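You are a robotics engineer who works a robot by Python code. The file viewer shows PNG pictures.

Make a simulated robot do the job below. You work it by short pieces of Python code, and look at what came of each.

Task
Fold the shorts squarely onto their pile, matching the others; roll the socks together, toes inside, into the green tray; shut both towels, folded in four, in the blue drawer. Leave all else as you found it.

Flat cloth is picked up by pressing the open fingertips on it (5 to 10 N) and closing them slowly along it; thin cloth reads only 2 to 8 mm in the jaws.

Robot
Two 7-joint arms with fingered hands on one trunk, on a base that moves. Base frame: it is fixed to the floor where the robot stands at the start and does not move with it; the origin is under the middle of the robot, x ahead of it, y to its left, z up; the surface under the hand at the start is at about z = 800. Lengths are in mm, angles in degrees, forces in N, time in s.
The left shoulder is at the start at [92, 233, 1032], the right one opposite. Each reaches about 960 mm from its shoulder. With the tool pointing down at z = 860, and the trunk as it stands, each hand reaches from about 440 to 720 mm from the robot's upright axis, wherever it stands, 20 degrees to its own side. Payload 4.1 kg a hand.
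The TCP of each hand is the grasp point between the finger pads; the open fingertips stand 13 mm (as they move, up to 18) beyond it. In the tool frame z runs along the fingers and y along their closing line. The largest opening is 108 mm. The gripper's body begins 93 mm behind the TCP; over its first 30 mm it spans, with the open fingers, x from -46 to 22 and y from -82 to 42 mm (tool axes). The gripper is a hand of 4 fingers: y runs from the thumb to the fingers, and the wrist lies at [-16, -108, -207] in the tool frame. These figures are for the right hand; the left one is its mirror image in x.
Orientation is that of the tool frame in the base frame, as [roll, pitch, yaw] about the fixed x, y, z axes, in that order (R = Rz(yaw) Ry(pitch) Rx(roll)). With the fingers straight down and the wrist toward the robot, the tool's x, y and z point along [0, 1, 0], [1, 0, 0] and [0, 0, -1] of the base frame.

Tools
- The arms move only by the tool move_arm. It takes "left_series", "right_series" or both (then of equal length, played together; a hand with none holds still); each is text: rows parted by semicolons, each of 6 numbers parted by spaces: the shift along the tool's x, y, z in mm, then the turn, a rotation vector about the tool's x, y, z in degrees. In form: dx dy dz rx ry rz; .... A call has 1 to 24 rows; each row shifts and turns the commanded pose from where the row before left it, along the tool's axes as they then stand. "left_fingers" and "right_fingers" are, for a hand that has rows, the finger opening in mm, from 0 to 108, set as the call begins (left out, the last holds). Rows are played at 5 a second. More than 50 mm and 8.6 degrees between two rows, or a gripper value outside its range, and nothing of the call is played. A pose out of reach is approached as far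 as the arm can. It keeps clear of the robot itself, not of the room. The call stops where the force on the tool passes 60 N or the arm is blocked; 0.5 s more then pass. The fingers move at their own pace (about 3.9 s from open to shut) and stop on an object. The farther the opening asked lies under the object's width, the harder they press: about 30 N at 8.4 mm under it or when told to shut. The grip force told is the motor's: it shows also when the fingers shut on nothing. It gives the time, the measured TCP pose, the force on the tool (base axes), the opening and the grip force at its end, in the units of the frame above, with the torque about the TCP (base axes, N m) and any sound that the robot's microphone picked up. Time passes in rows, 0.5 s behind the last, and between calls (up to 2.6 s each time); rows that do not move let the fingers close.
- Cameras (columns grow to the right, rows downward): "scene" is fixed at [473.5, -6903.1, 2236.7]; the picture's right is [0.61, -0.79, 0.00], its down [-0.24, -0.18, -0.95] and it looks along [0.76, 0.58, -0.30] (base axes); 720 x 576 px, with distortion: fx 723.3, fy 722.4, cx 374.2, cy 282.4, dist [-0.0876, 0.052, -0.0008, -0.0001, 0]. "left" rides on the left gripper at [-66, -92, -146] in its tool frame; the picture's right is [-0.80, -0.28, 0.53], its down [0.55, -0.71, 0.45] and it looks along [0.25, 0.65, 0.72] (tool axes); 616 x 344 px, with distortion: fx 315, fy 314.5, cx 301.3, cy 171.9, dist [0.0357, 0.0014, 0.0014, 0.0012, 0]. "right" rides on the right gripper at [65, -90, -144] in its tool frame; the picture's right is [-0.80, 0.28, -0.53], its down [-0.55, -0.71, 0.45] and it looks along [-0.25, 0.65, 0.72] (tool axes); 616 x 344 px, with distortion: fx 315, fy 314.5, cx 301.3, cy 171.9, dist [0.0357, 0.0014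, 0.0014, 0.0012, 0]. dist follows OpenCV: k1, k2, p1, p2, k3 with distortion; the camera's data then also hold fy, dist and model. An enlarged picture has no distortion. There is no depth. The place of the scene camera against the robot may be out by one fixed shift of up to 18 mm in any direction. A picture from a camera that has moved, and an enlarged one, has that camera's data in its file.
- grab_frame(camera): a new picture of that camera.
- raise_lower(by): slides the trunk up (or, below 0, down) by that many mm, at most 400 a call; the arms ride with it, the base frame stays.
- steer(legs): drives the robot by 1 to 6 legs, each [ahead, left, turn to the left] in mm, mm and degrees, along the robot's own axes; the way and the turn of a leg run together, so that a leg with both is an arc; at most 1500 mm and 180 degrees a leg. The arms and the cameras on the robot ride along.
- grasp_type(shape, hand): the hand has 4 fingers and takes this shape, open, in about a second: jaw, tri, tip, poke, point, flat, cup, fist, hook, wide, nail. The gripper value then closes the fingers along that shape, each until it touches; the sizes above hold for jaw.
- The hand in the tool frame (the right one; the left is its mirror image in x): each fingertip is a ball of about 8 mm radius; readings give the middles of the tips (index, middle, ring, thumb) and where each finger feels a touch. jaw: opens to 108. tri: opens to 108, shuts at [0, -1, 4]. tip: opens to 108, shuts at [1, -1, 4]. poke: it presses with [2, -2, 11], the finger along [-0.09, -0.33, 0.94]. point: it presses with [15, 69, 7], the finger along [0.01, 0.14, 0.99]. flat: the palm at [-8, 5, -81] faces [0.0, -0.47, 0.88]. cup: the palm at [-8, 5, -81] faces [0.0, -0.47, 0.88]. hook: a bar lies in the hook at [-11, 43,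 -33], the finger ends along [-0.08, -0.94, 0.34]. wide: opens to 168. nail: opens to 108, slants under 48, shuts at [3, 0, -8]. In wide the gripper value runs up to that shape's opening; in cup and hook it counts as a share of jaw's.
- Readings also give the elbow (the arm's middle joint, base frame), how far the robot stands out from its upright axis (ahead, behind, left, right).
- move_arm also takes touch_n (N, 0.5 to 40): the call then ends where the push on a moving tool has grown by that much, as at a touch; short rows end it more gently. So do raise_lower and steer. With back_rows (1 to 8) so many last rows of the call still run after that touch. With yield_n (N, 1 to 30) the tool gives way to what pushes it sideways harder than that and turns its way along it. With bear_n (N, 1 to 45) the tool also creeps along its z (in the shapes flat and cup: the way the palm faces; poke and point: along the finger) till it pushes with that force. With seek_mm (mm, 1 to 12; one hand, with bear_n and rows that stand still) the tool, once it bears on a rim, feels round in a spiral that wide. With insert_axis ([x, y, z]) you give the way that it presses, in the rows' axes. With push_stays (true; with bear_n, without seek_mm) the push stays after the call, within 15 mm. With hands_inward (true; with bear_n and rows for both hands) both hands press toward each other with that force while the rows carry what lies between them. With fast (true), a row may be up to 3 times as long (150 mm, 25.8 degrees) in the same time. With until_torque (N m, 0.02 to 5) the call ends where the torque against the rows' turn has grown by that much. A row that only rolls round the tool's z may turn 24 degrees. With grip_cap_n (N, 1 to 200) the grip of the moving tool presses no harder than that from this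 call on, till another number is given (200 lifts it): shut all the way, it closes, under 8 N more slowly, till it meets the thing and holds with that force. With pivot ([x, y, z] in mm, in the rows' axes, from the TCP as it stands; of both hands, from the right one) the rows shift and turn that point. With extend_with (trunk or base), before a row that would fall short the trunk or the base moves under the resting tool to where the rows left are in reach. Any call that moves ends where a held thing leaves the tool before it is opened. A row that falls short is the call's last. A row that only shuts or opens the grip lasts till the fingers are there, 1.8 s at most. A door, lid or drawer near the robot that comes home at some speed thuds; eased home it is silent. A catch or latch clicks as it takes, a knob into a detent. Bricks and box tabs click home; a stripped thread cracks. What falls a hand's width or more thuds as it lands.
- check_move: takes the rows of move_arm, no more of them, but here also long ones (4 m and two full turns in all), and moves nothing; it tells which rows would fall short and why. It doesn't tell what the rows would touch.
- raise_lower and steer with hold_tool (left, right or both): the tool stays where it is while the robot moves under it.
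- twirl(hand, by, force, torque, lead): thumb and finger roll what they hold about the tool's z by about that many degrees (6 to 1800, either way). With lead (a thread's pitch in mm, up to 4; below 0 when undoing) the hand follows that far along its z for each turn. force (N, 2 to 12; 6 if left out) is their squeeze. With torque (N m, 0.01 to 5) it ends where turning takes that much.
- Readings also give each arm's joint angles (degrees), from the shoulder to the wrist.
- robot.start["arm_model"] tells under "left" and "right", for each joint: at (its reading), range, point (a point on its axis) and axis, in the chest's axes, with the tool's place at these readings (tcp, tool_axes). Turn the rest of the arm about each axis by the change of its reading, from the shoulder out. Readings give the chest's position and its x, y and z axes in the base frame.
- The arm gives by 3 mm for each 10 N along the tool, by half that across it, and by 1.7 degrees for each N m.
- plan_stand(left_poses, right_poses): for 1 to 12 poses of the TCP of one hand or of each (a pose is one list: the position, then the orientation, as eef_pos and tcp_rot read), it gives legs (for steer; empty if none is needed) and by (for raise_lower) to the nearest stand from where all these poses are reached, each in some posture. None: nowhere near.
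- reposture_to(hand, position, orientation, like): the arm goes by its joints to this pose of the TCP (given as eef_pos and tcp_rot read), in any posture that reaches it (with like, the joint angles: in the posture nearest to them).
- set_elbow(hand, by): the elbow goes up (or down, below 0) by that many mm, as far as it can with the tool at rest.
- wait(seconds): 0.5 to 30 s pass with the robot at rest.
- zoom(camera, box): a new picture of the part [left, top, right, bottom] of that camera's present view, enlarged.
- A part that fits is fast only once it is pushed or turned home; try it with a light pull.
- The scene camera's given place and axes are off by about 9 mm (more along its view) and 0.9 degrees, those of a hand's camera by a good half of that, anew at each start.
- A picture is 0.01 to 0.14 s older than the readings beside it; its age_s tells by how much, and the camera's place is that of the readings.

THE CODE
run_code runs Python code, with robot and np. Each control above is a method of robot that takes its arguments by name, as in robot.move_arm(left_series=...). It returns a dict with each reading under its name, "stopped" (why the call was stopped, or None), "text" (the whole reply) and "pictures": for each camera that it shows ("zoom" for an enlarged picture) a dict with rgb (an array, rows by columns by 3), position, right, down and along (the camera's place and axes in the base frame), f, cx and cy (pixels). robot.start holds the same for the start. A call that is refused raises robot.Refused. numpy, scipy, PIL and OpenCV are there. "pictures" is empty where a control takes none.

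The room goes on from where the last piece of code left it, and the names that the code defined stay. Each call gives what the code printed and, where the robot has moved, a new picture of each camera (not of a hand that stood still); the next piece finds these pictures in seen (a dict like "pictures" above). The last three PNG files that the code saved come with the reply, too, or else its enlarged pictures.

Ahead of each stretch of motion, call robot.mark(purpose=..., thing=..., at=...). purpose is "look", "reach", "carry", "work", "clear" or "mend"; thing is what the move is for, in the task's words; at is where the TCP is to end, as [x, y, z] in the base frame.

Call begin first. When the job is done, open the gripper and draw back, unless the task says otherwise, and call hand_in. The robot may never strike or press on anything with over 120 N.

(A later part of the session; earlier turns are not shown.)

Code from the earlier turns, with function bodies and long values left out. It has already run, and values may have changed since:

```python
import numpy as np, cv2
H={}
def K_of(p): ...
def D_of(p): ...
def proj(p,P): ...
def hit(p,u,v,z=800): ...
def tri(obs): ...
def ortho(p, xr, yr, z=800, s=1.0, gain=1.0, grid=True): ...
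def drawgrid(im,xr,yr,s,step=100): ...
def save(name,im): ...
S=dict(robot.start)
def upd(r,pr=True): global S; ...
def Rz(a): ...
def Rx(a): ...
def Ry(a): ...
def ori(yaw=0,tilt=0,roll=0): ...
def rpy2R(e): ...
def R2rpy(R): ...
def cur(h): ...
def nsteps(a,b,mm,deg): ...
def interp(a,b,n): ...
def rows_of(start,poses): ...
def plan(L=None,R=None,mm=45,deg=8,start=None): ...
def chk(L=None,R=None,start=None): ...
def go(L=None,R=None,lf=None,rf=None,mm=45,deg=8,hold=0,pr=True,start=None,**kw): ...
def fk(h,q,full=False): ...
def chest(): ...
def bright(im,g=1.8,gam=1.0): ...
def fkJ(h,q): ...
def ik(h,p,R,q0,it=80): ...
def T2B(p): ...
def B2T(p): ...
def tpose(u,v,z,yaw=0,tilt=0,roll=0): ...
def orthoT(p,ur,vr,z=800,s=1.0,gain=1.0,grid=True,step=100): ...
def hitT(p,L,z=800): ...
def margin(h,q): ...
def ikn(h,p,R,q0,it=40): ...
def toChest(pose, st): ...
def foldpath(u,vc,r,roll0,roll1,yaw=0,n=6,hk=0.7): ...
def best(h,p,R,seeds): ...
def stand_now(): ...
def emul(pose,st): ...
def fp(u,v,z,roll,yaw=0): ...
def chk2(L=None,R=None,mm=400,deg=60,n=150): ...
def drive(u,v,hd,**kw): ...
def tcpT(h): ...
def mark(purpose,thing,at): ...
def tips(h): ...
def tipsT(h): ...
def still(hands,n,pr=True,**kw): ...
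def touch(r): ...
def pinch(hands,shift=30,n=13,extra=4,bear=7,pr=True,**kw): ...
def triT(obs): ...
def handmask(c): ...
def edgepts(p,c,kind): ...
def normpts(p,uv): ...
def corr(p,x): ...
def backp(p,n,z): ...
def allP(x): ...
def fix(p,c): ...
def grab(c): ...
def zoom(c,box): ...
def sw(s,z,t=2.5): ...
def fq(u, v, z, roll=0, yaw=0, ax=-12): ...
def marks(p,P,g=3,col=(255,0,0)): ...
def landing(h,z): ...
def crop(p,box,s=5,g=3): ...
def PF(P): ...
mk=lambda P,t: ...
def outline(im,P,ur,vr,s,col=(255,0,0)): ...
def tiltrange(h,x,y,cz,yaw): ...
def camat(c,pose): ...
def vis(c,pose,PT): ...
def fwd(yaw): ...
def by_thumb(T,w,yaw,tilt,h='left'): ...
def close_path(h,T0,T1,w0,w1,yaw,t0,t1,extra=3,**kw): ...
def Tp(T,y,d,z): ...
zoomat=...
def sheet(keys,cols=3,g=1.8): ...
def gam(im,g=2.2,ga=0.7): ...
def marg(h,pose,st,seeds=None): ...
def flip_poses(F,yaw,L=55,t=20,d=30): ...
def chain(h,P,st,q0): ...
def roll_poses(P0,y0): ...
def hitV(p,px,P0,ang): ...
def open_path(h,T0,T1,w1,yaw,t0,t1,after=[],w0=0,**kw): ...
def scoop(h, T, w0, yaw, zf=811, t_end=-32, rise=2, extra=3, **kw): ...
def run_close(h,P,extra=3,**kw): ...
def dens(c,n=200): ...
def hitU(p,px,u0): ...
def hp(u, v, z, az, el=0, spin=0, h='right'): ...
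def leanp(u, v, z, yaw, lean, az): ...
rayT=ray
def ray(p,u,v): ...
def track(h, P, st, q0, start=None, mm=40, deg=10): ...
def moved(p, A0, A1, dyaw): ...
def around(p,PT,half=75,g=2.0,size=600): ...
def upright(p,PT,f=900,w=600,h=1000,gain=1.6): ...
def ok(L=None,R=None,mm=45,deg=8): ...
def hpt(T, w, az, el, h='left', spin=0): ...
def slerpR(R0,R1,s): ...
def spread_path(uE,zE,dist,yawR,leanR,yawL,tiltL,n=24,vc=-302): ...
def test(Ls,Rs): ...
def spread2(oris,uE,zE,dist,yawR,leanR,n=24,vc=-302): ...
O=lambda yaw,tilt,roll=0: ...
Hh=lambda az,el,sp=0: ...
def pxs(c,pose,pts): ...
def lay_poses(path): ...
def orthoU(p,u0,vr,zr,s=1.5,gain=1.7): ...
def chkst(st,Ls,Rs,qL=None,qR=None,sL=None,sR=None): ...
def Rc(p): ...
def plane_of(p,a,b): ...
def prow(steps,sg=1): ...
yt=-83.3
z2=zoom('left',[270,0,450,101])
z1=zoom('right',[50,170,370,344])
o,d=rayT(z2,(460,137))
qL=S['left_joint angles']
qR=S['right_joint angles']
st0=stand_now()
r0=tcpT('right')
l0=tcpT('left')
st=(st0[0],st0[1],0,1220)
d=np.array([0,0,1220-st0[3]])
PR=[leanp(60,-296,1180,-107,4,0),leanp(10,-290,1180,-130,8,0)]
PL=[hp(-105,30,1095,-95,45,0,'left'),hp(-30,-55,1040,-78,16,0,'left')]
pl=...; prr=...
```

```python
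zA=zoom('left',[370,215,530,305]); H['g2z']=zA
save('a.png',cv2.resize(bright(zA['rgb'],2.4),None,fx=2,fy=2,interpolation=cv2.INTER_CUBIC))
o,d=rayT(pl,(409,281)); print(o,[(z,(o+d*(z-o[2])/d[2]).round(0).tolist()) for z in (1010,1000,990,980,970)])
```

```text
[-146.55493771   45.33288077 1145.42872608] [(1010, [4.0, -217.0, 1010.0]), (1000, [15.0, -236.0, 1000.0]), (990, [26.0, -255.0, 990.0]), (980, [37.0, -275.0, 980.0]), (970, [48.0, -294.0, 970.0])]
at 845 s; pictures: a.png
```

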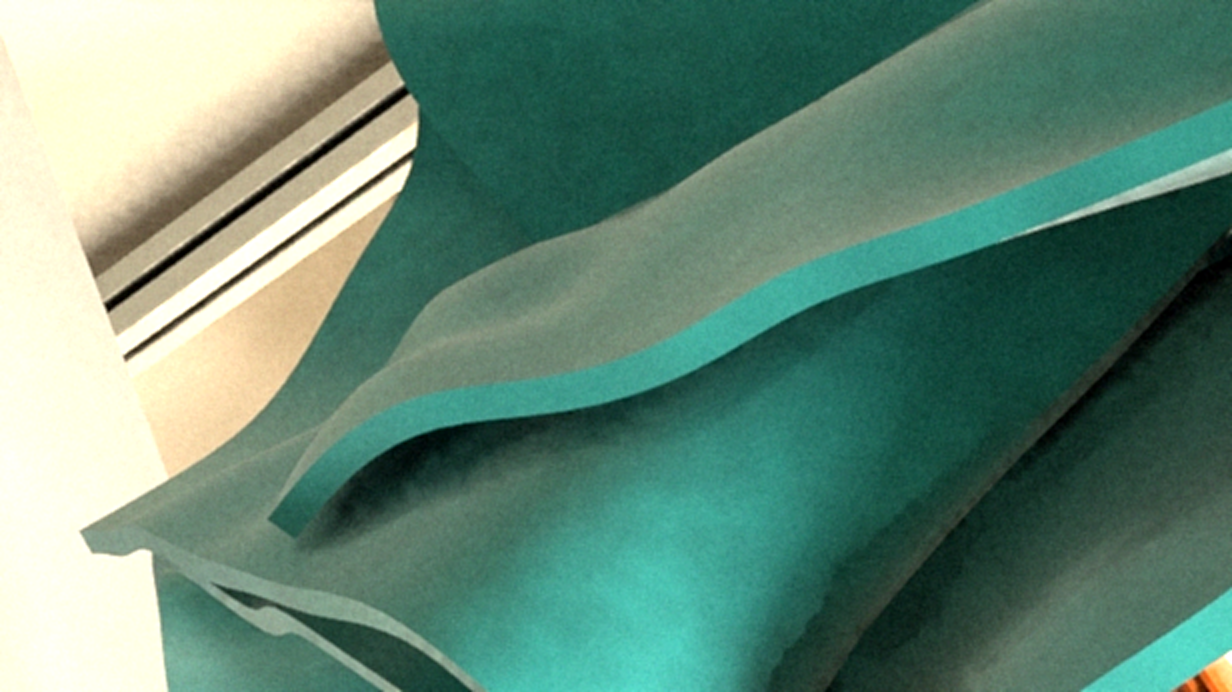

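```python
C=np.array([15,-236,1000.]); dA=np.array([*fwd(-60),0]); nL=np.array([*fwd(30),0])
P=hpt(C-dA*70+nL*-4+[0,0,16],42,-86,7)
print(ok(L=[P]),pxs('left',P,[C]))
mark('mend','teal towel',P[0])
r=go(L=[P],mm=25,deg=5,hold=2)
print(tipsT('left'))
zB=zoomat('left',C+[0,0,10],80); H['g3z']=zB
save('a.png',cv2.resize(bright(zB['rgb'],2.2),None,fx=2,fy=2,interpolation=cv2.INTER_CUBIC))
```

```text
True [(333, 263)]
t 847.7 stopped None
  left [223.7, -168.8, 1018.6] [-178.3, 83.2, 106.9] F [0.3, 1.7, 0.4] w 40.9 gf 0.0 J [21.8, 21.7, -15.3, 96.6, -106.4, 34.8, -136.3]
  right [250.5, -283.9, 1180.6] [-175.1, -6.5, -29.2] F [1.1, 0.8, -0.3] w 0.0 gf 30.0 J [120.4, 31.2, -117.8, 57.4, -55.2, 110.3, -13.9]
[[  33.5 -176.4 1026.9]
 [  34.4 -173.  1008.2]
 [  34.7 -167.7  992. ]
 [ -23.6 -177.8 1015.7]]
at 848 s; pictures: scene, left, a.png
```

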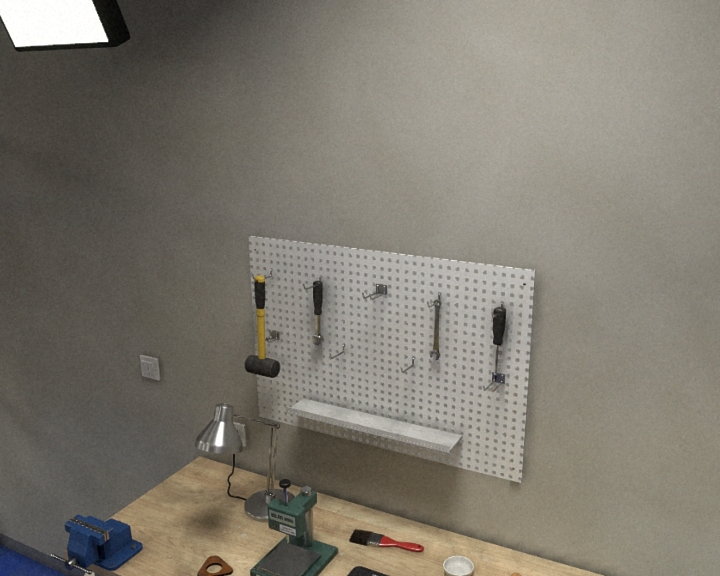

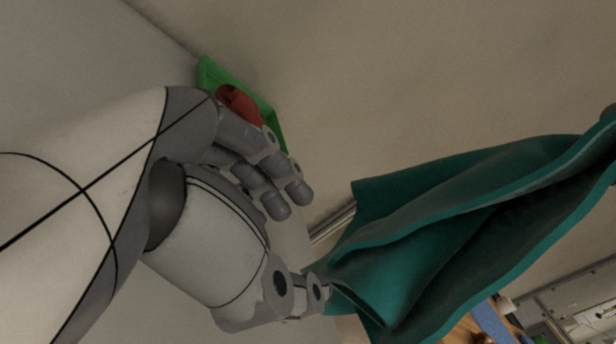

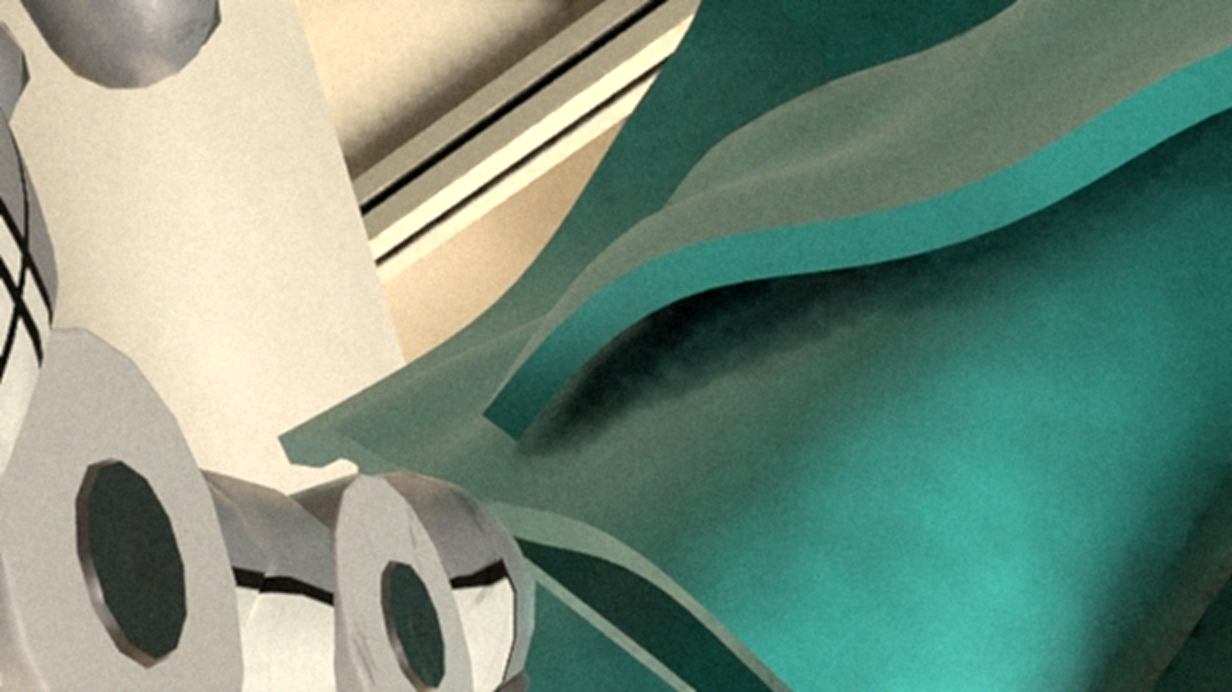

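```python
print(B2T(zA['position']),B2T(zB['position']))
for nm,a_,b_ in (('cL',(268,519),(483,414)),('cR',(295,538),(518,442)),('BL',(80,532),(279,437)),('bump',(400,405),(680,248)),('dip',(560,410),(880,264))):
    print(nm,end=' '); triT([(zA,a_[0]/2,a_[1]/2),(zB,b_[0]/2,b_[1]/2)])
def ang(p,a,b):
    d1=rayT(p,(a[0]/2,a[1]/2))[1]; d2=rayT(p,(b[0]/2,b[1]/2))[1]; return np.arccos(d1@d2/np.linalg.norm(d1)/np.linalg.norm(d2))
oA,dA_=rayT(zA,(281/2,528/2)); oB,dB_=rayT(zB,(500/2,428/2)); base=(oB-oA)@dA_; print('base along',base,'angle',np.degrees(np.arccos(dA_@dB_)))
for nm,a1,a2,b1,b2 in (('thick',(268,519),(295,538),(483,414),(518,442)),('wave',(281,528),(800,285),(500,428),(1200,85))):
    rr=ang(zB,b1,b2)/ang(zA,a1,a2); dB=base/(rr-1); print(nm,rr,dB,(oB+dB_*dB).round(0),'size',ang(zB,b1,b2)*dB)
print('ref thick',ang(H['t5zl'],(503,451),(538,477))*np.linalg.norm(np.array([152.5,-324,959])-B2T(H['t5zl']['position'])), 'now rad',ang(zB,(483,414),(518,442)))
```

```text
[-146.55493771   45.33288077 1145.42872608] [ -97.76883301  -42.63952197 1102.96254205]
cL [  21.8 -244.   989.3] [array([-0. , -1.5]), array([0. , 2.1])]
cR [  29.8 -266.2  980. ] [array([-0.2, -0.7]), array([0.3, 1. ])]
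BL [  99.8 -345.7  894.2] [array([-0. , -0.2]), array([0.1, 0.3])]
bump [ -23.7 -163.1 1051. ] [array([2.1, 1. ]), array([-3.1, -1.4])]
dip [  -4.  -214.3 1044.8] [array([-0.2, -0.3]), array([0.4, 0.5])]
base along 109.11220879331289 angle 0.8617830960428384
thick 1.5335625472758285 204.49750333939133 [  -5. -202. 1014.] size 3.4843571671471785
wave 1.4847026992921681 225.11161780748088 [   4. -218. 1005.] size 67.64014087205197
ref thick 3.678574752202589 now rad 0.01703862937321252
at 848 s; pictures: none, as the robot has not moved
```

```python
C=oB+dB_*219; print(C)
T1=C-dA*15-nL*8+[0,0,20]; T2=C+dA*19-nL*8+[0,0,20]
P1=hpt(T1,41,-86,7); P2=hpt(T2,41,-86,7)
mark('mend','teal towel',P2[0])
r=go(L=[P1,P2],mm=12,deg=5,hold=1)
print(tipsT('left'))
zC=zoomat('left',T2+[10,0,0],80); H['g4z']=zC
im=cv2.resize(bright(zC['rgb'],2.2),None,fx=2,fy=2,interpolation=cv2.INTER_CUBIC)
D=np.linalg.norm((C-oB)[:2])
for px in ((500,428),(590,325),(700,265),(850,245),(1000,197),(1200,85)):
    o,d=rayT(zB,(px[0]/2,px[1]/2))
    for dd,col in ((-15,(0,0,255)),(0,(255,0,0)),(15,(255,255,0))):
        P=o+d*(D+dd)/np.linalg.norm(d[:2]); uv=proj(zC,T2B(P))[0]*2
        cv2.circle(im,(int(uv[0]),int(uv[1])),6,col,-1)
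save('a.png',im)
```

```text
[   1.70615828 -213.08677601 1008.02329991]
t 850.8 stopped None
  left [260.8, -218.3, 1030.8] [178.4, 83.0, 103.1] F [1.3, 2.8, -1.9] w 40.9 gf 0.0 J [28.1, 16.5, -17.4, 91.2, -112.5, 34.2, -133.1]
  right [250.3, -284.0, 1180.7] [-175.1, -6.5, -29.2] F [0.7, 0.8, 0.1] w 0.0 gf 30.2 J [120.4, 31.2, -117.7, 57.5, -55.1, 110.2, -13.9]
[[  60.3 -232.4 1039.3]
 [  61.4 -228.9 1020.5]
 [  61.9 -223.6 1004.4]
 [   3.3 -233.1 1027.6]]
at 851 s; pictures: scene, left, a.png
```

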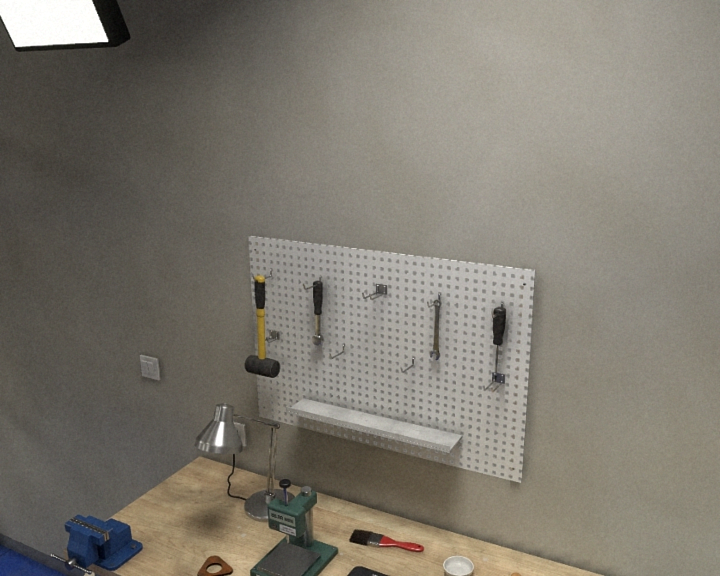

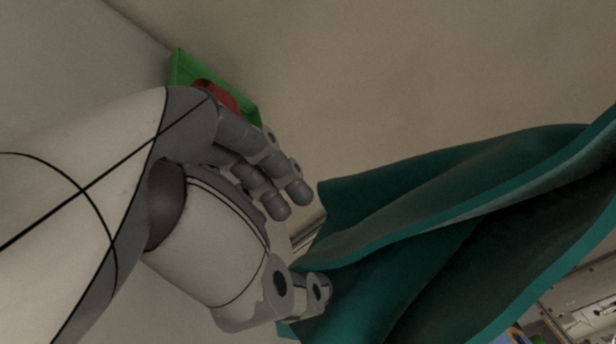

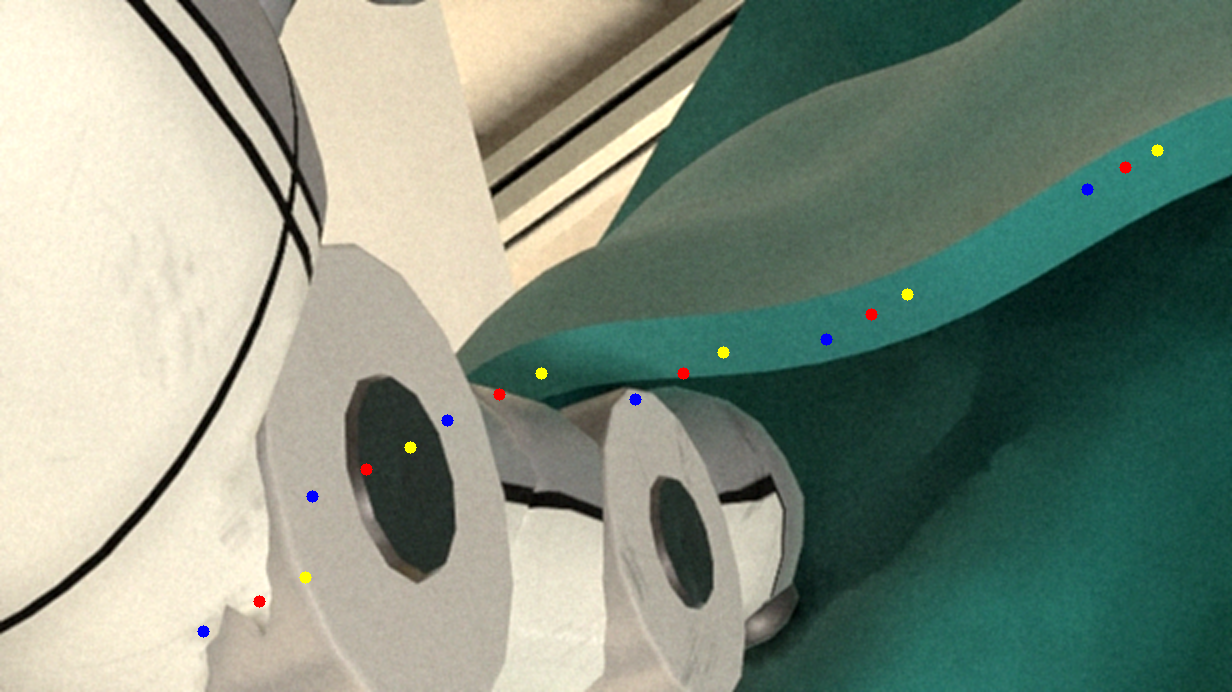

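```python
rows=['0 -1.9 0.6 0 0 0']*8+['0 0 0 0 0 0']*3
r=upd(robot.move_arm(left_series='; '.join(rows),left_fingers=0))
print(tipsT('left'),tcpT('left'),tcpT('right'))
zl7=zoomat('left',tcpT('left'),80)
save('a.png',cv2.resize(bright(zl7['rgb'],2.2),None,fx=2,fy=2,interpolation=cv2.INTER_CUBIC))
```

```text
t 853.9 stopped None
  left [247.5, -226.8, 1030.3] [178.4, 83.0, 103.1] F [-0.2, 2.1, 0.0] w 0.0 gf 30.1 J [26.6, 16.2, -17.6, 94.2, -115.6, 34.7, -130.2]
  right [250.5, -284.1, 1180.6] [-175.1, -6.4, -29.1] F [0.7, 0.8, 0.0] w 0.0 gf 29.5 J [120.4, 31.2, -117.8, 57.5, -55.1, 110.3, -13.9]
[[  20.3 -240.4 1040.3]
 [  20.8 -237.4 1019.1]
 [  17.1 -231.4 1001.9]
 [   8.4 -239.2 1031.2]] [  17.1 -234.4 1030.3] [   9.1 -291.2 1180.6]
at 855 s; pictures: scene, left, a.png
```

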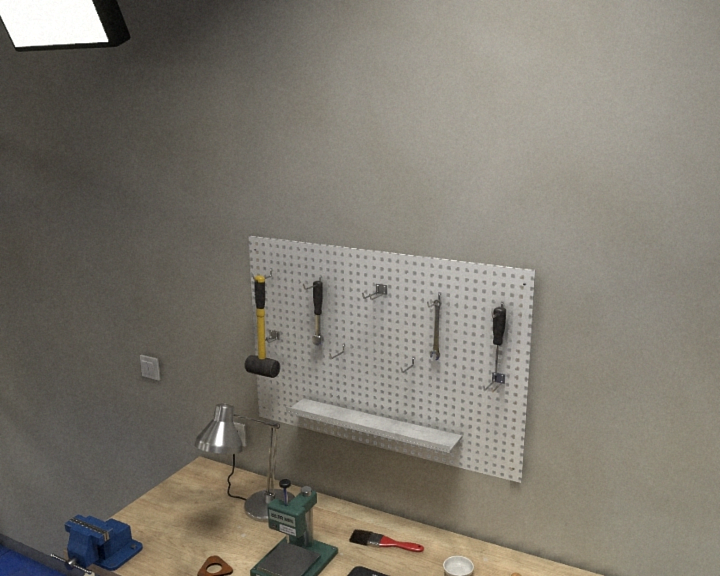

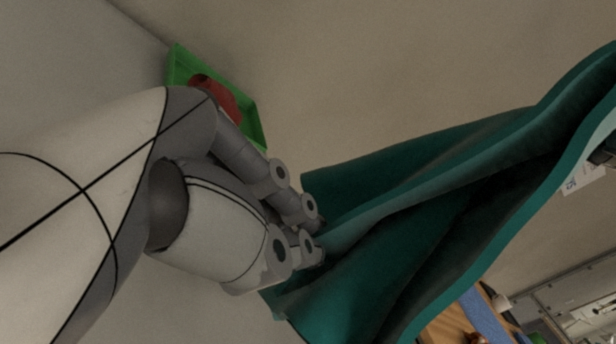

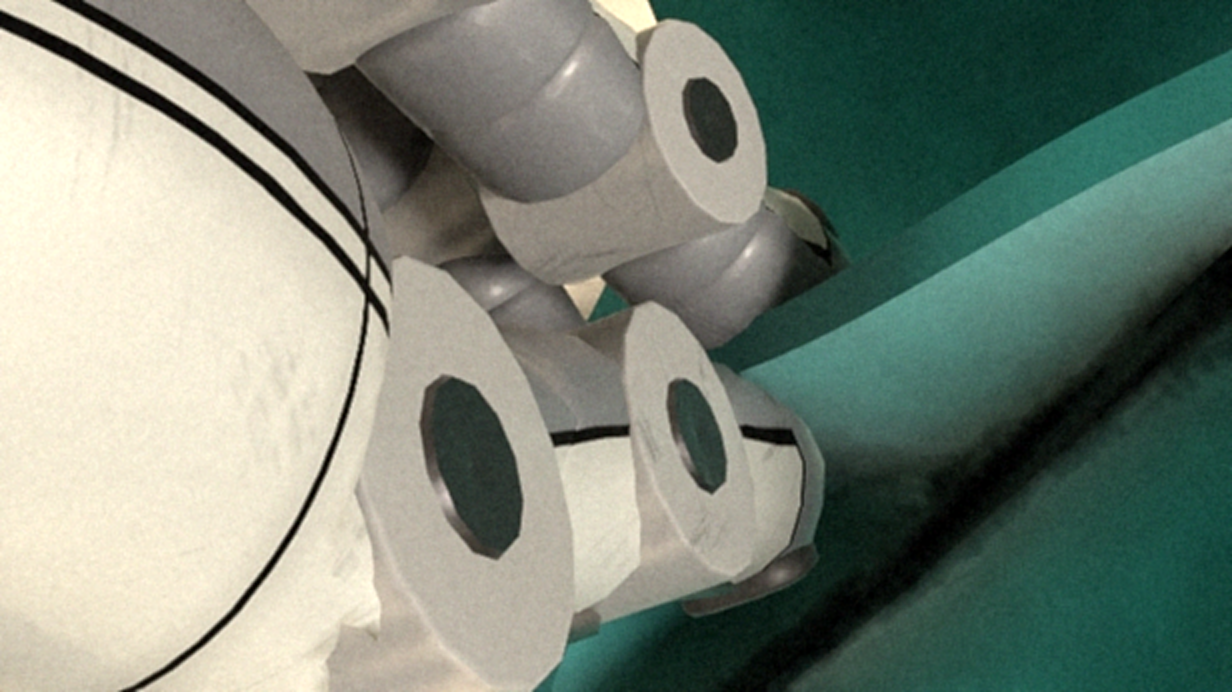

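```python
Tn=np.array([5,-238,1029.])
P=[hpt(Tn,w,-86,7) for w in (6,12,18,24,28)]+[hpt(Tn+dA*s+[0,0,-s*0.15],28,-84,7) for s in (5,10,16)]
mark('mend','teal towel',P[-1][0])
r=go(L=P,lf=28,mm=20,deg=5,hold=1)
print(tipsT('left'))
zC=zoomat('left',tcpT('left'),80); H['g5z']=zC
save('a.png',cv2.resize(bright(zC['rgb'],2.2),None,fx=2,fy=2,interpolation=cv2.INTER_CUBIC))
```

```text
t 857.7 stopped None
  left [266.7, -235.6, 1028.6] [179.2, 83.0, 106.1] F [0.0, 3.4, -2.1] w 30.2 gf 0.1 J [28.2, 14.2, -17.5, 91.8, -119.8, 33.4, -127.8]
  right [250.4, -284.1, 1180.6] [-175.1, -6.5, -29.2] F [0.0, 0.9, 0.3] w 0.0 gf 30.1 J [120.4, 31.2, -117.7, 57.5, -55.2, 110.2, -13.9]
[[  56.8 -249.4 1037. ]
 [  56.1 -247.3 1019.4]
 [  55.6 -239.9 1000.6]
 [  12.2 -251.9 1027.2]]
at 858 s; pictures: scene, left, a.png
```

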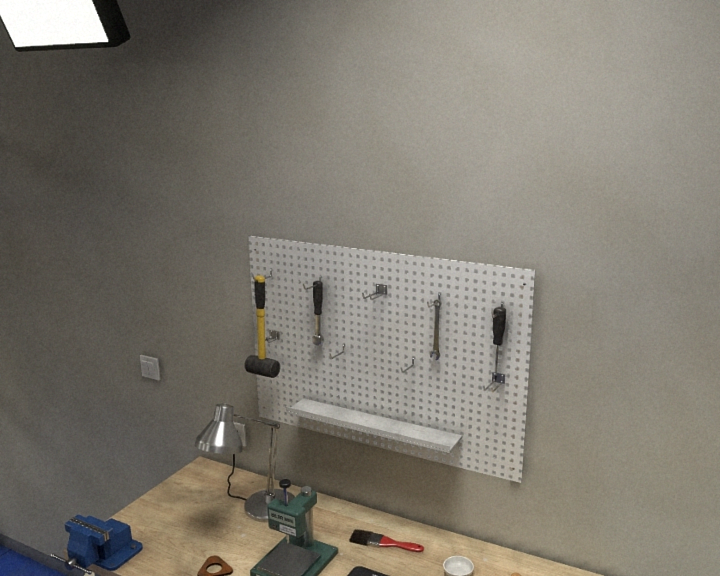

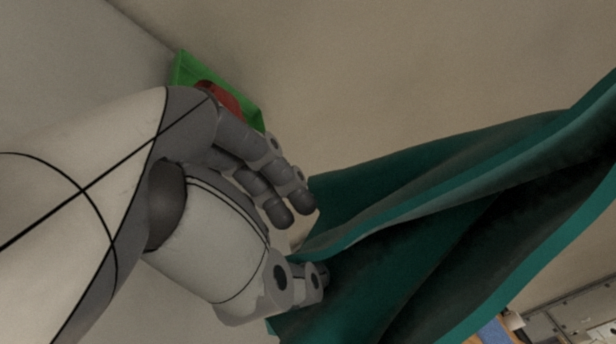

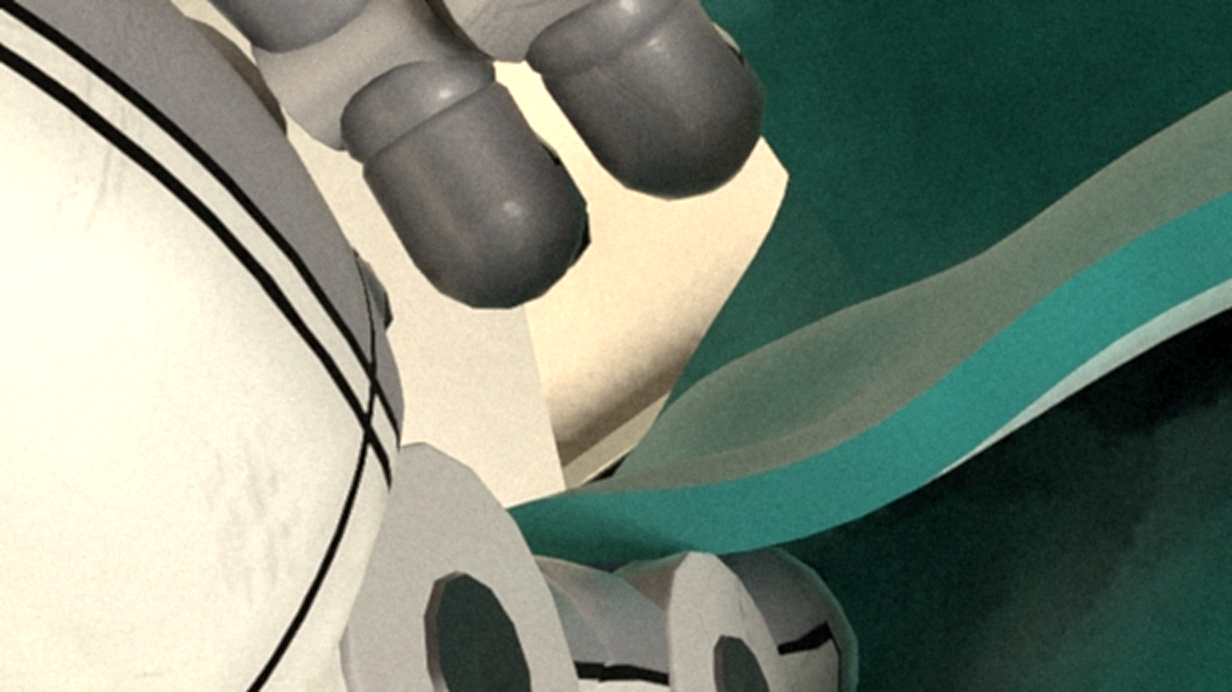

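```python
rows=['0 -2.0 0 0 0 0']*6+['0 0 0 0 0 0']*3
r=upd(robot.move_arm(left_series='; '.join(rows),left_fingers=0))
print(tipsT('left'),tcpT('left'),tcpT('right'))
zl7=zoomat('left',tcpT('left'),80)
save('a.png',cv2.resize(bright(zl7['rgb'],2.2),None,fx=2,fy=2,interpolation=cv2.INTER_CUBIC))
```

```text
t 860.6 stopped None
  left [255.6, -238.9, 1029.2] [179.2, 83.0, 106.1] F [-1.2, 3.2, -0.6] w 0.0 gf 30.3 J [26.9, 14.0, -17.4, 94.3, -121.9, 34.3, -125.9]
  right [250.5, -284.2, 1180.5] [-175.1, -6.4, -29.1] F [0.0, 1.0, 0.2] w 0.0 gf 29.1 J [120.4, 31.2, -117.8, 57.5, -55.2, 110.3, -13.9]
[[  25.8 -252.6 1038.6]
 [  25.3 -251.3 1018.4]
 [  23.1 -244.2 1002.1]
 [  14.5 -253.1 1030.2]] [  22.7 -247.8 1029.2] [   9.1 -291.3 1180.5]
at 861 s; pictures: scene, left, a.png
```

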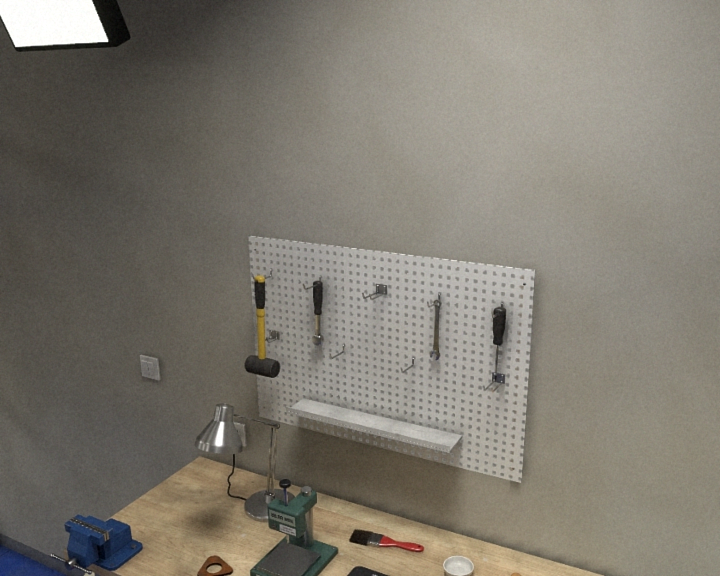

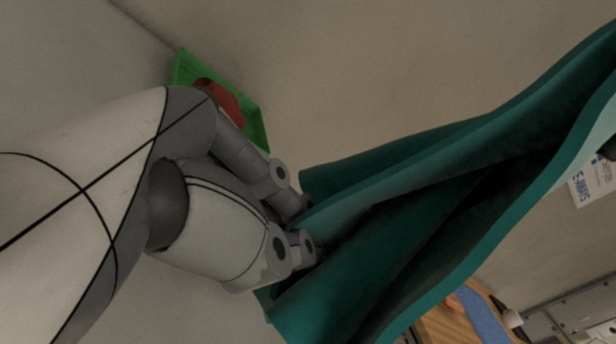

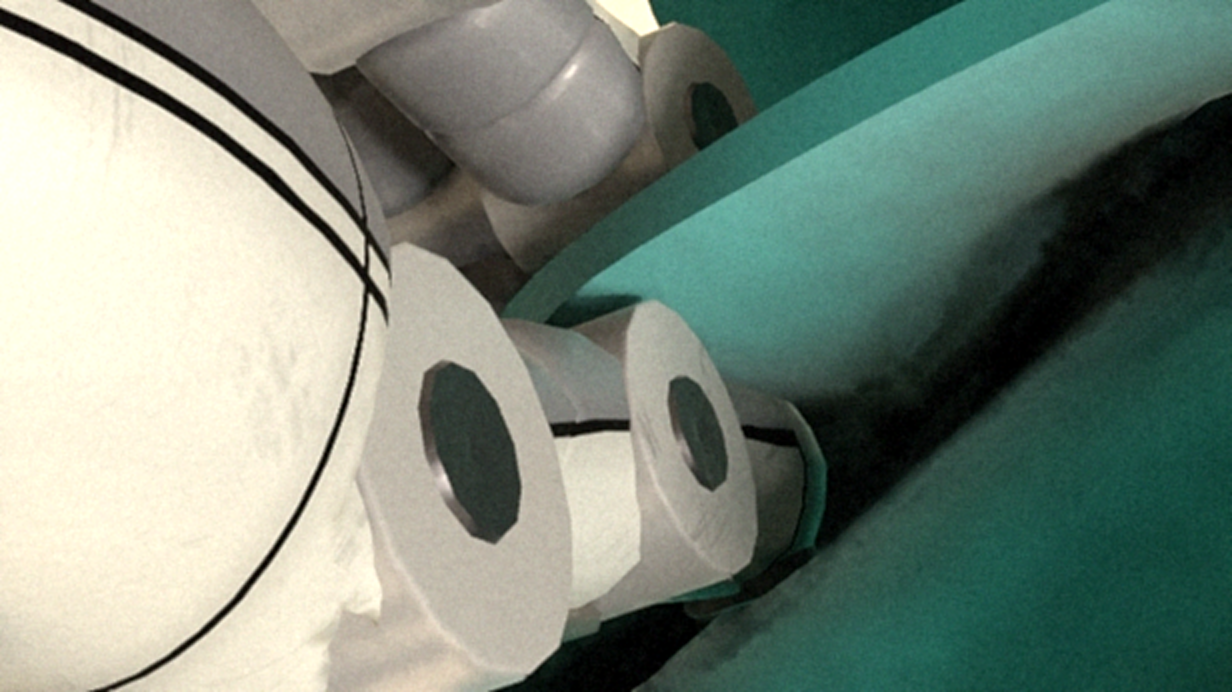

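```python
PL=[hp(15,-192,1130,-92,20,0,'left'),hp(10,-168,1260,-98,35,0,'left'),hp(5,-188,1330,-98,45,0,'left')]
PR=[leanp(10,-305,1215,-108,10,70),leanp(8,-312,1240,-90,22,80),leanp(5,-306,1240,-85,26,85)]
chk2(L=PL,R=PR,mm=45,deg=8,n=250)
PL2=[hp(0,-185,1340,-98,55,0,'left'),tpose(-10,-170,1345,0,22)]
PR2=[leanp(0,-360,1240,-75,28,85),leanp(-10,-420,1190,-45,35,85)]
PR3=[hp(-40,-450,1110,92,45,0,'right'),hp(-70,-450,1060,85,22,0,'right')]
chk2(L=PL+PL2+[PL2[-1]]*2,R=PR+PR2+PR3,mm=90,deg=16,n=250)
```

```text
8 rows: every row is in reach
    14 rows: every row is in reach
at 862 s; pictures: scene
```

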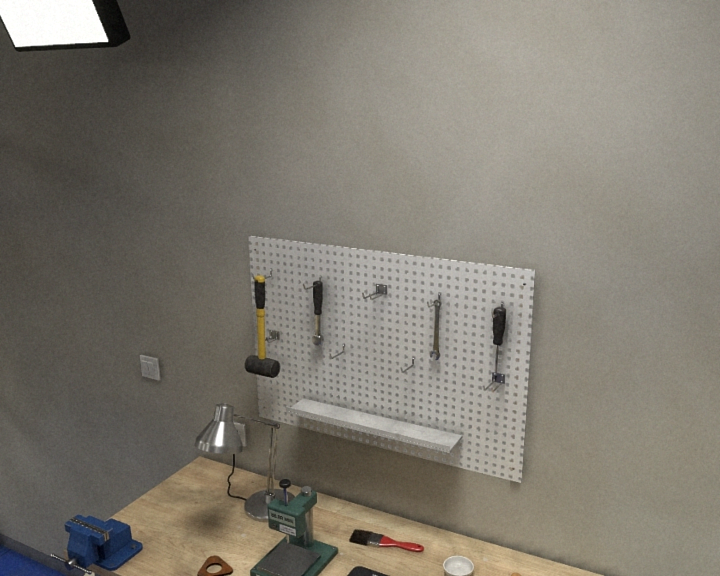

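```python
mark('mend','teal towel',PL2[-1][0])
r=go(L=PL,R=PR,mm=28,deg=7)
if not r.get('stopped'):
    Lh=PL[-1]; 
    r=go(L=[Lh]*4+PL2+[PL2[-1]]*2,R=[leanp(5,-306-1*i,1240+2*i,-85,26,85) for i in range(1,5)]+PR2+PR3,rf=42,mm=35,deg=8,hold=3)
    pl=grab('left'); prr=grab('right'); H['g6l']=pl;H['g6r']=prr
    print(tcpT('left'),tcpT('right'))
    im,q=upright(prr,[-10,-170,1080],f=800,w=600,h=1000); save('b.png',im)
```

```text
t 865.1 stopped None
  left [226.5, -185.6, 1329.6] [179.9, 44.9, 93.3] F [3.3, 0.3, -3.4] w 0.0 gf 29.6 J [76.5, 35.8, -16.5, 87.7, -108.2, 86.1, -118.2]
  right [249.6, -300.9, 1241.0] [-154.1, -4.6, 14.8] F [-0.2, 1.0, 2.0] w 0.0 gf 30.6 J [123.2, 52.0, -106.5, 75.6, -63.4, 91.7, -53.3]
t 869.3 stopped None
  left [209.1, -167.3, 1344.4] [158.3, 0.0, 100.9] F [2.2, -0.7, -2.0] w 0.0 gf 30.1 J [101.9, 42.7, -45.4, 98.1, -126.0, 102.7, -115.8]
  right [251.0, -418.8, 1175.8] [-157.8, -30.1, 57.5] F [0.9, 0.4, 2.2] w 43.4 gf 0.1 J [109.7, 84.3, -101.1, 103.0, -78.7, 53.4, -92.6]
t 873.3 stopped None
  left [209.0, -166.2, 1344.7] [158.3, 0.1, 100.9] F [2.2, -0.4, -2.2] w 0.0 gf 29.7 J [101.8, 42.9, -45.3, 98.1, -125.9, 102.5, -116.0]
  right [201.0, -453.6, 1058.9] [-179.7, -68.0, 95.8] F [1.2, 2.1, 4.4] w 43.4 gf 0.1 J [10.5, 77.7, -25.9, 109.9, -41.1, 18.6, -173.6]
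[  -9.1 -167.5 1344.7] [ -71.8 -448.1 1058.9]
at 875 s; pictures: scene, right, left, b.png
```

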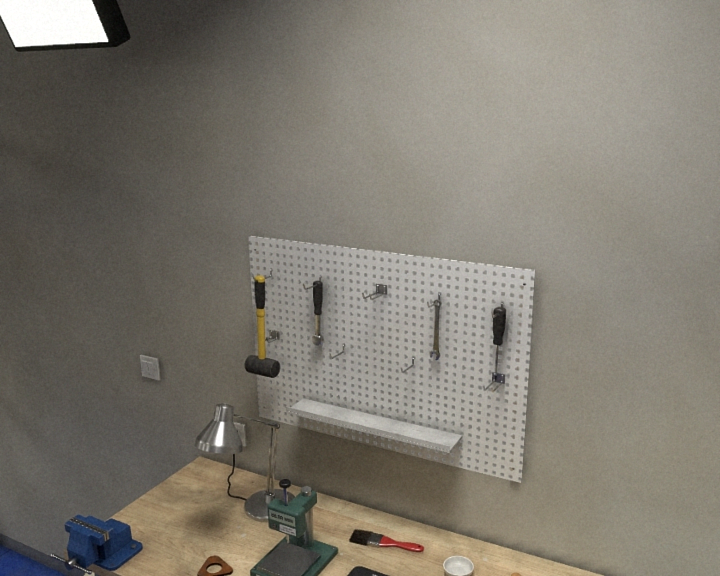

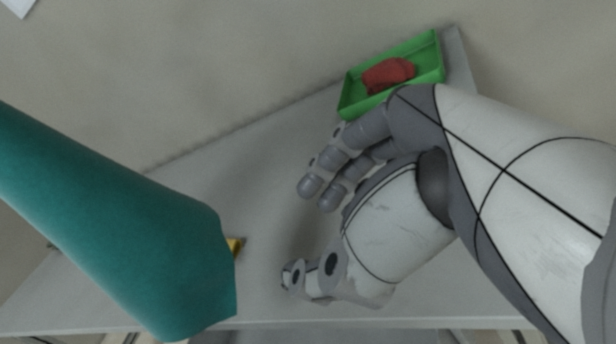

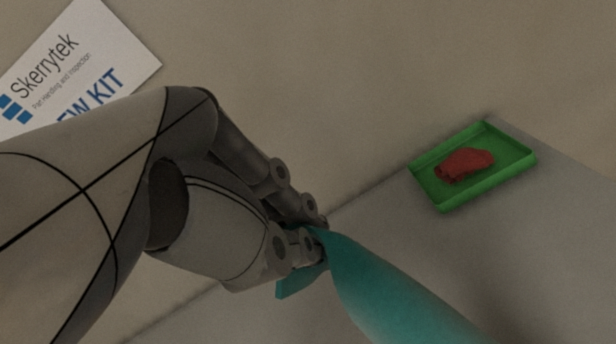

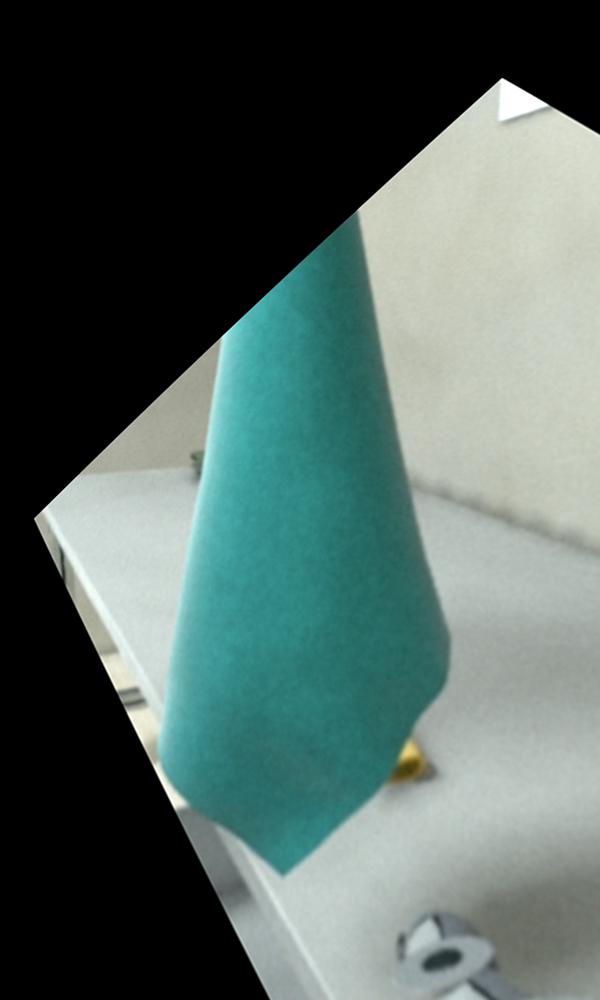

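```python
WL=[leanp(0,-160,1345,55,24,0),leanp(10,-150,1345,110,25,0),leanp(15,-145,1345,160,26,0)]
chk2(L=WL+[leanp(15,-145,1345,200,26,0),leanp(15,-145,1345,240,26,0)],mm=90,deg=16,n=250)
if ok(L=WL):
    mark('mend','teal towel',WL[-1][0])
    r=go(L=WL,mm=30,deg=8,hold=4)
    pl=grab('left'); prr=grab('right'); H['g7l']=pl;H['g7r']=prr
    im,q=upright(prr,[15,-145,1080],f=900,w=600,h=1000); save('b.png',im)
    zl=zoomat('left',[15,-145,1000],80); H['g7zl']=zl
    save('a.png',cv2.resize(bright(zl['rgb'],1.8),None,fx=2,fy=2,interpolation=cv2.INTER_CUBIC))
```

```text
18 rows: every row is in reach
t 877.8 stopped None
  left [224.0, -147.5, 1345.4] [-174.4, 24.5, -155.7] F [1.6, -1.7, -0.6] w 0.0 gf 29.8 J [131.7, 28.8, -99.4, 56.4, -80.3, 115.3, -29.6]
  right [201.0, -453.6, 1058.9] [-179.7, -68.0, 95.8] F [0.7, 2.1, 4.2] w 43.4 gf 0.0 J [10.7, 78.0, -26.0, 110.0, -41.2, 18.4, -173.3]
t 881.0 stopped None
  left [229.0, -140.6, 1345.8] [-155.4, 8.7, -97.3] F [1.9, -0.1, -1.1] w 0.0 gf 30.0 J [131.6, 25.4, -122.2, 37.4, -37.0, 114.8, 9.6]
  right [200.9, -453.9, 1058.9] [-179.7, -68.0, 95.8] F [0.2, 2.0, 3.3] w 43.4 gf 0.0 J [10.6, 77.9, -25.9, 110.0, -41.2, 18.5, -173.4]
at 883 s; pictures: scene, left, b.png, a.png
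```

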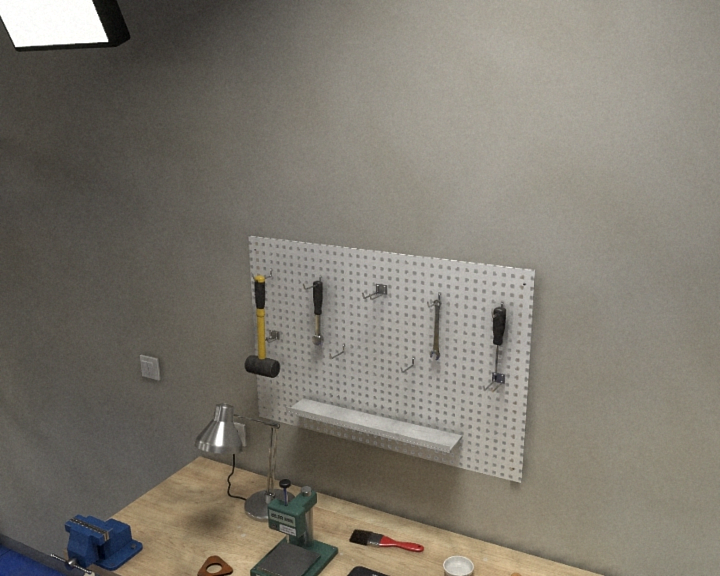

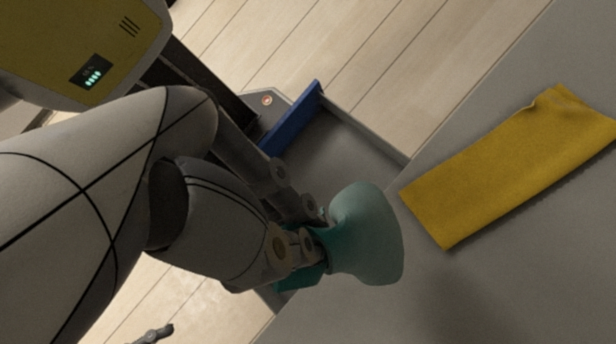

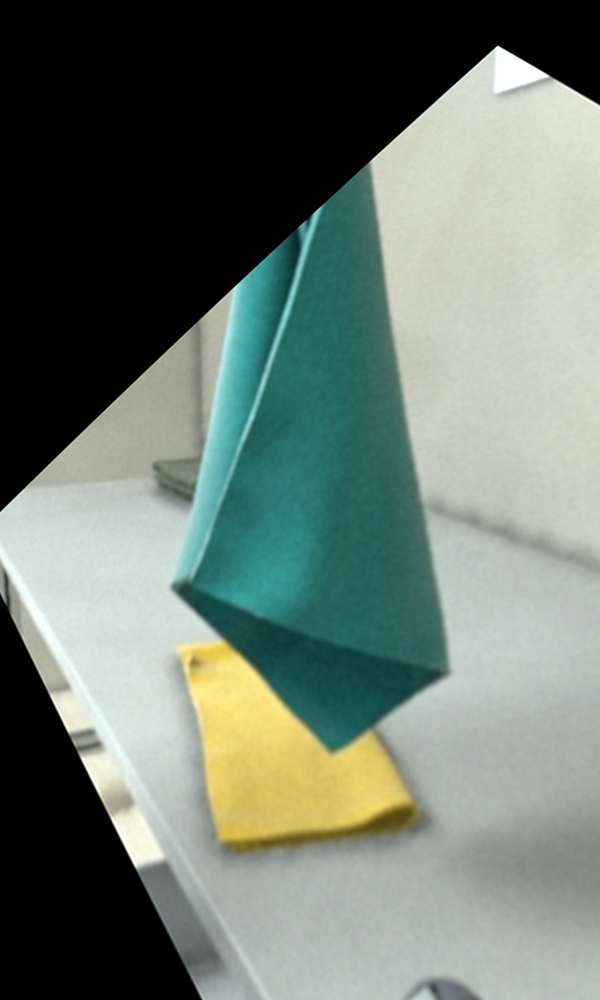

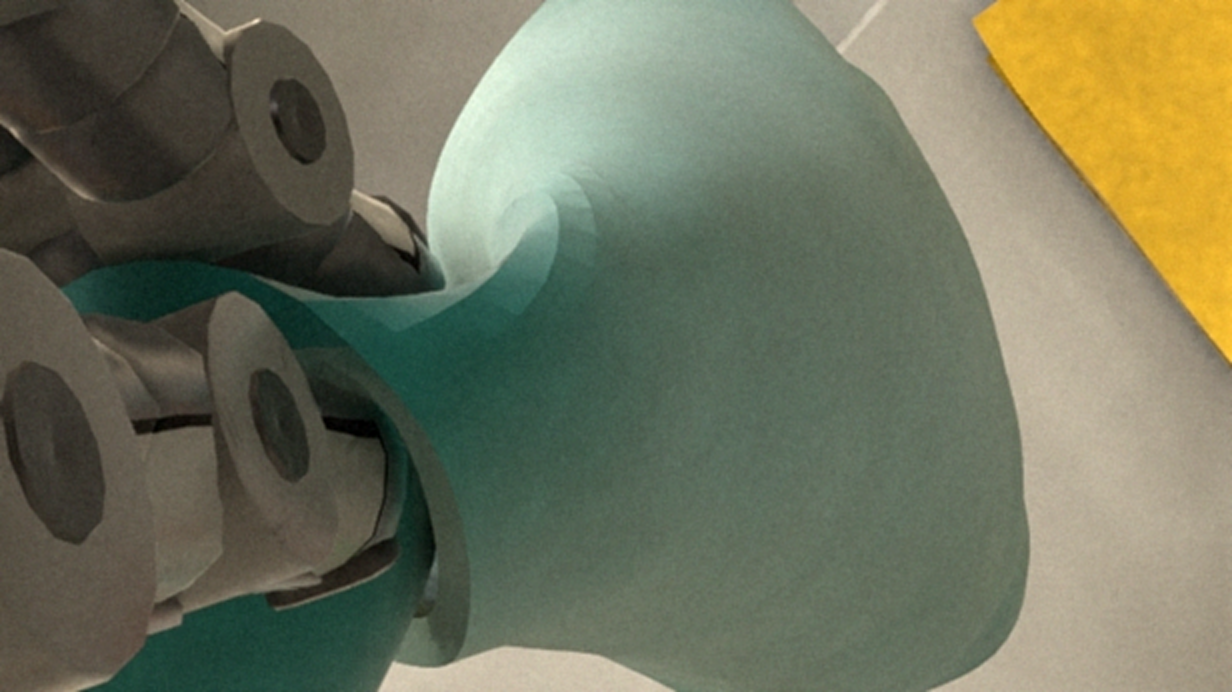

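```python
WL=[leanp(15,-145,1345,200,26,0),leanp(15,-145,1345,238,26,0)]
if ok(L=WL):
    mark('mend','teal towel',WL[-1][0])
    r=go(L=WL,mm=30,deg=7,hold=4)
    pl=grab('left'); prr=grab('right'); H['g8l']=pl;H['g8r']=prr
    im,q=upright(prr,[15,-145,1080],f=900,w=600,h=1000); save('b.png',im)
    zA=zoomat('right',[15,-200,985],70); H['g8z']=zA
    save('a.png',cv2.resize(bright(zA['rgb'],1.8),None,fx=2,fy=2,interpolation=cv2.INTER_CUBIC))
    print(B2T(prr['position']))
```

```text
t 890.4 stopped None
  left [228.3, -139.2, 1344.2] [-165.3, -21.8, -23.9] F [1.1, 1.5, -2.2] w 0.0 gf 29.6 J [130.6, 47.7, -117.2, 66.4, -17.6, 71.9, 78.9]
  right [201.1, -453.8, 1058.8] [-179.7, -68.0, 95.8] F [0.4, 1.3, 3.6] w 43.4 gf 0.0 J [10.5, 77.8, -25.8, 109.9, -41.1, 18.6, -173.5]
[-185.28210089 -553.36649981 1179.00176121]
at 892 s; pictures: scene, left, b.png, a.png
```

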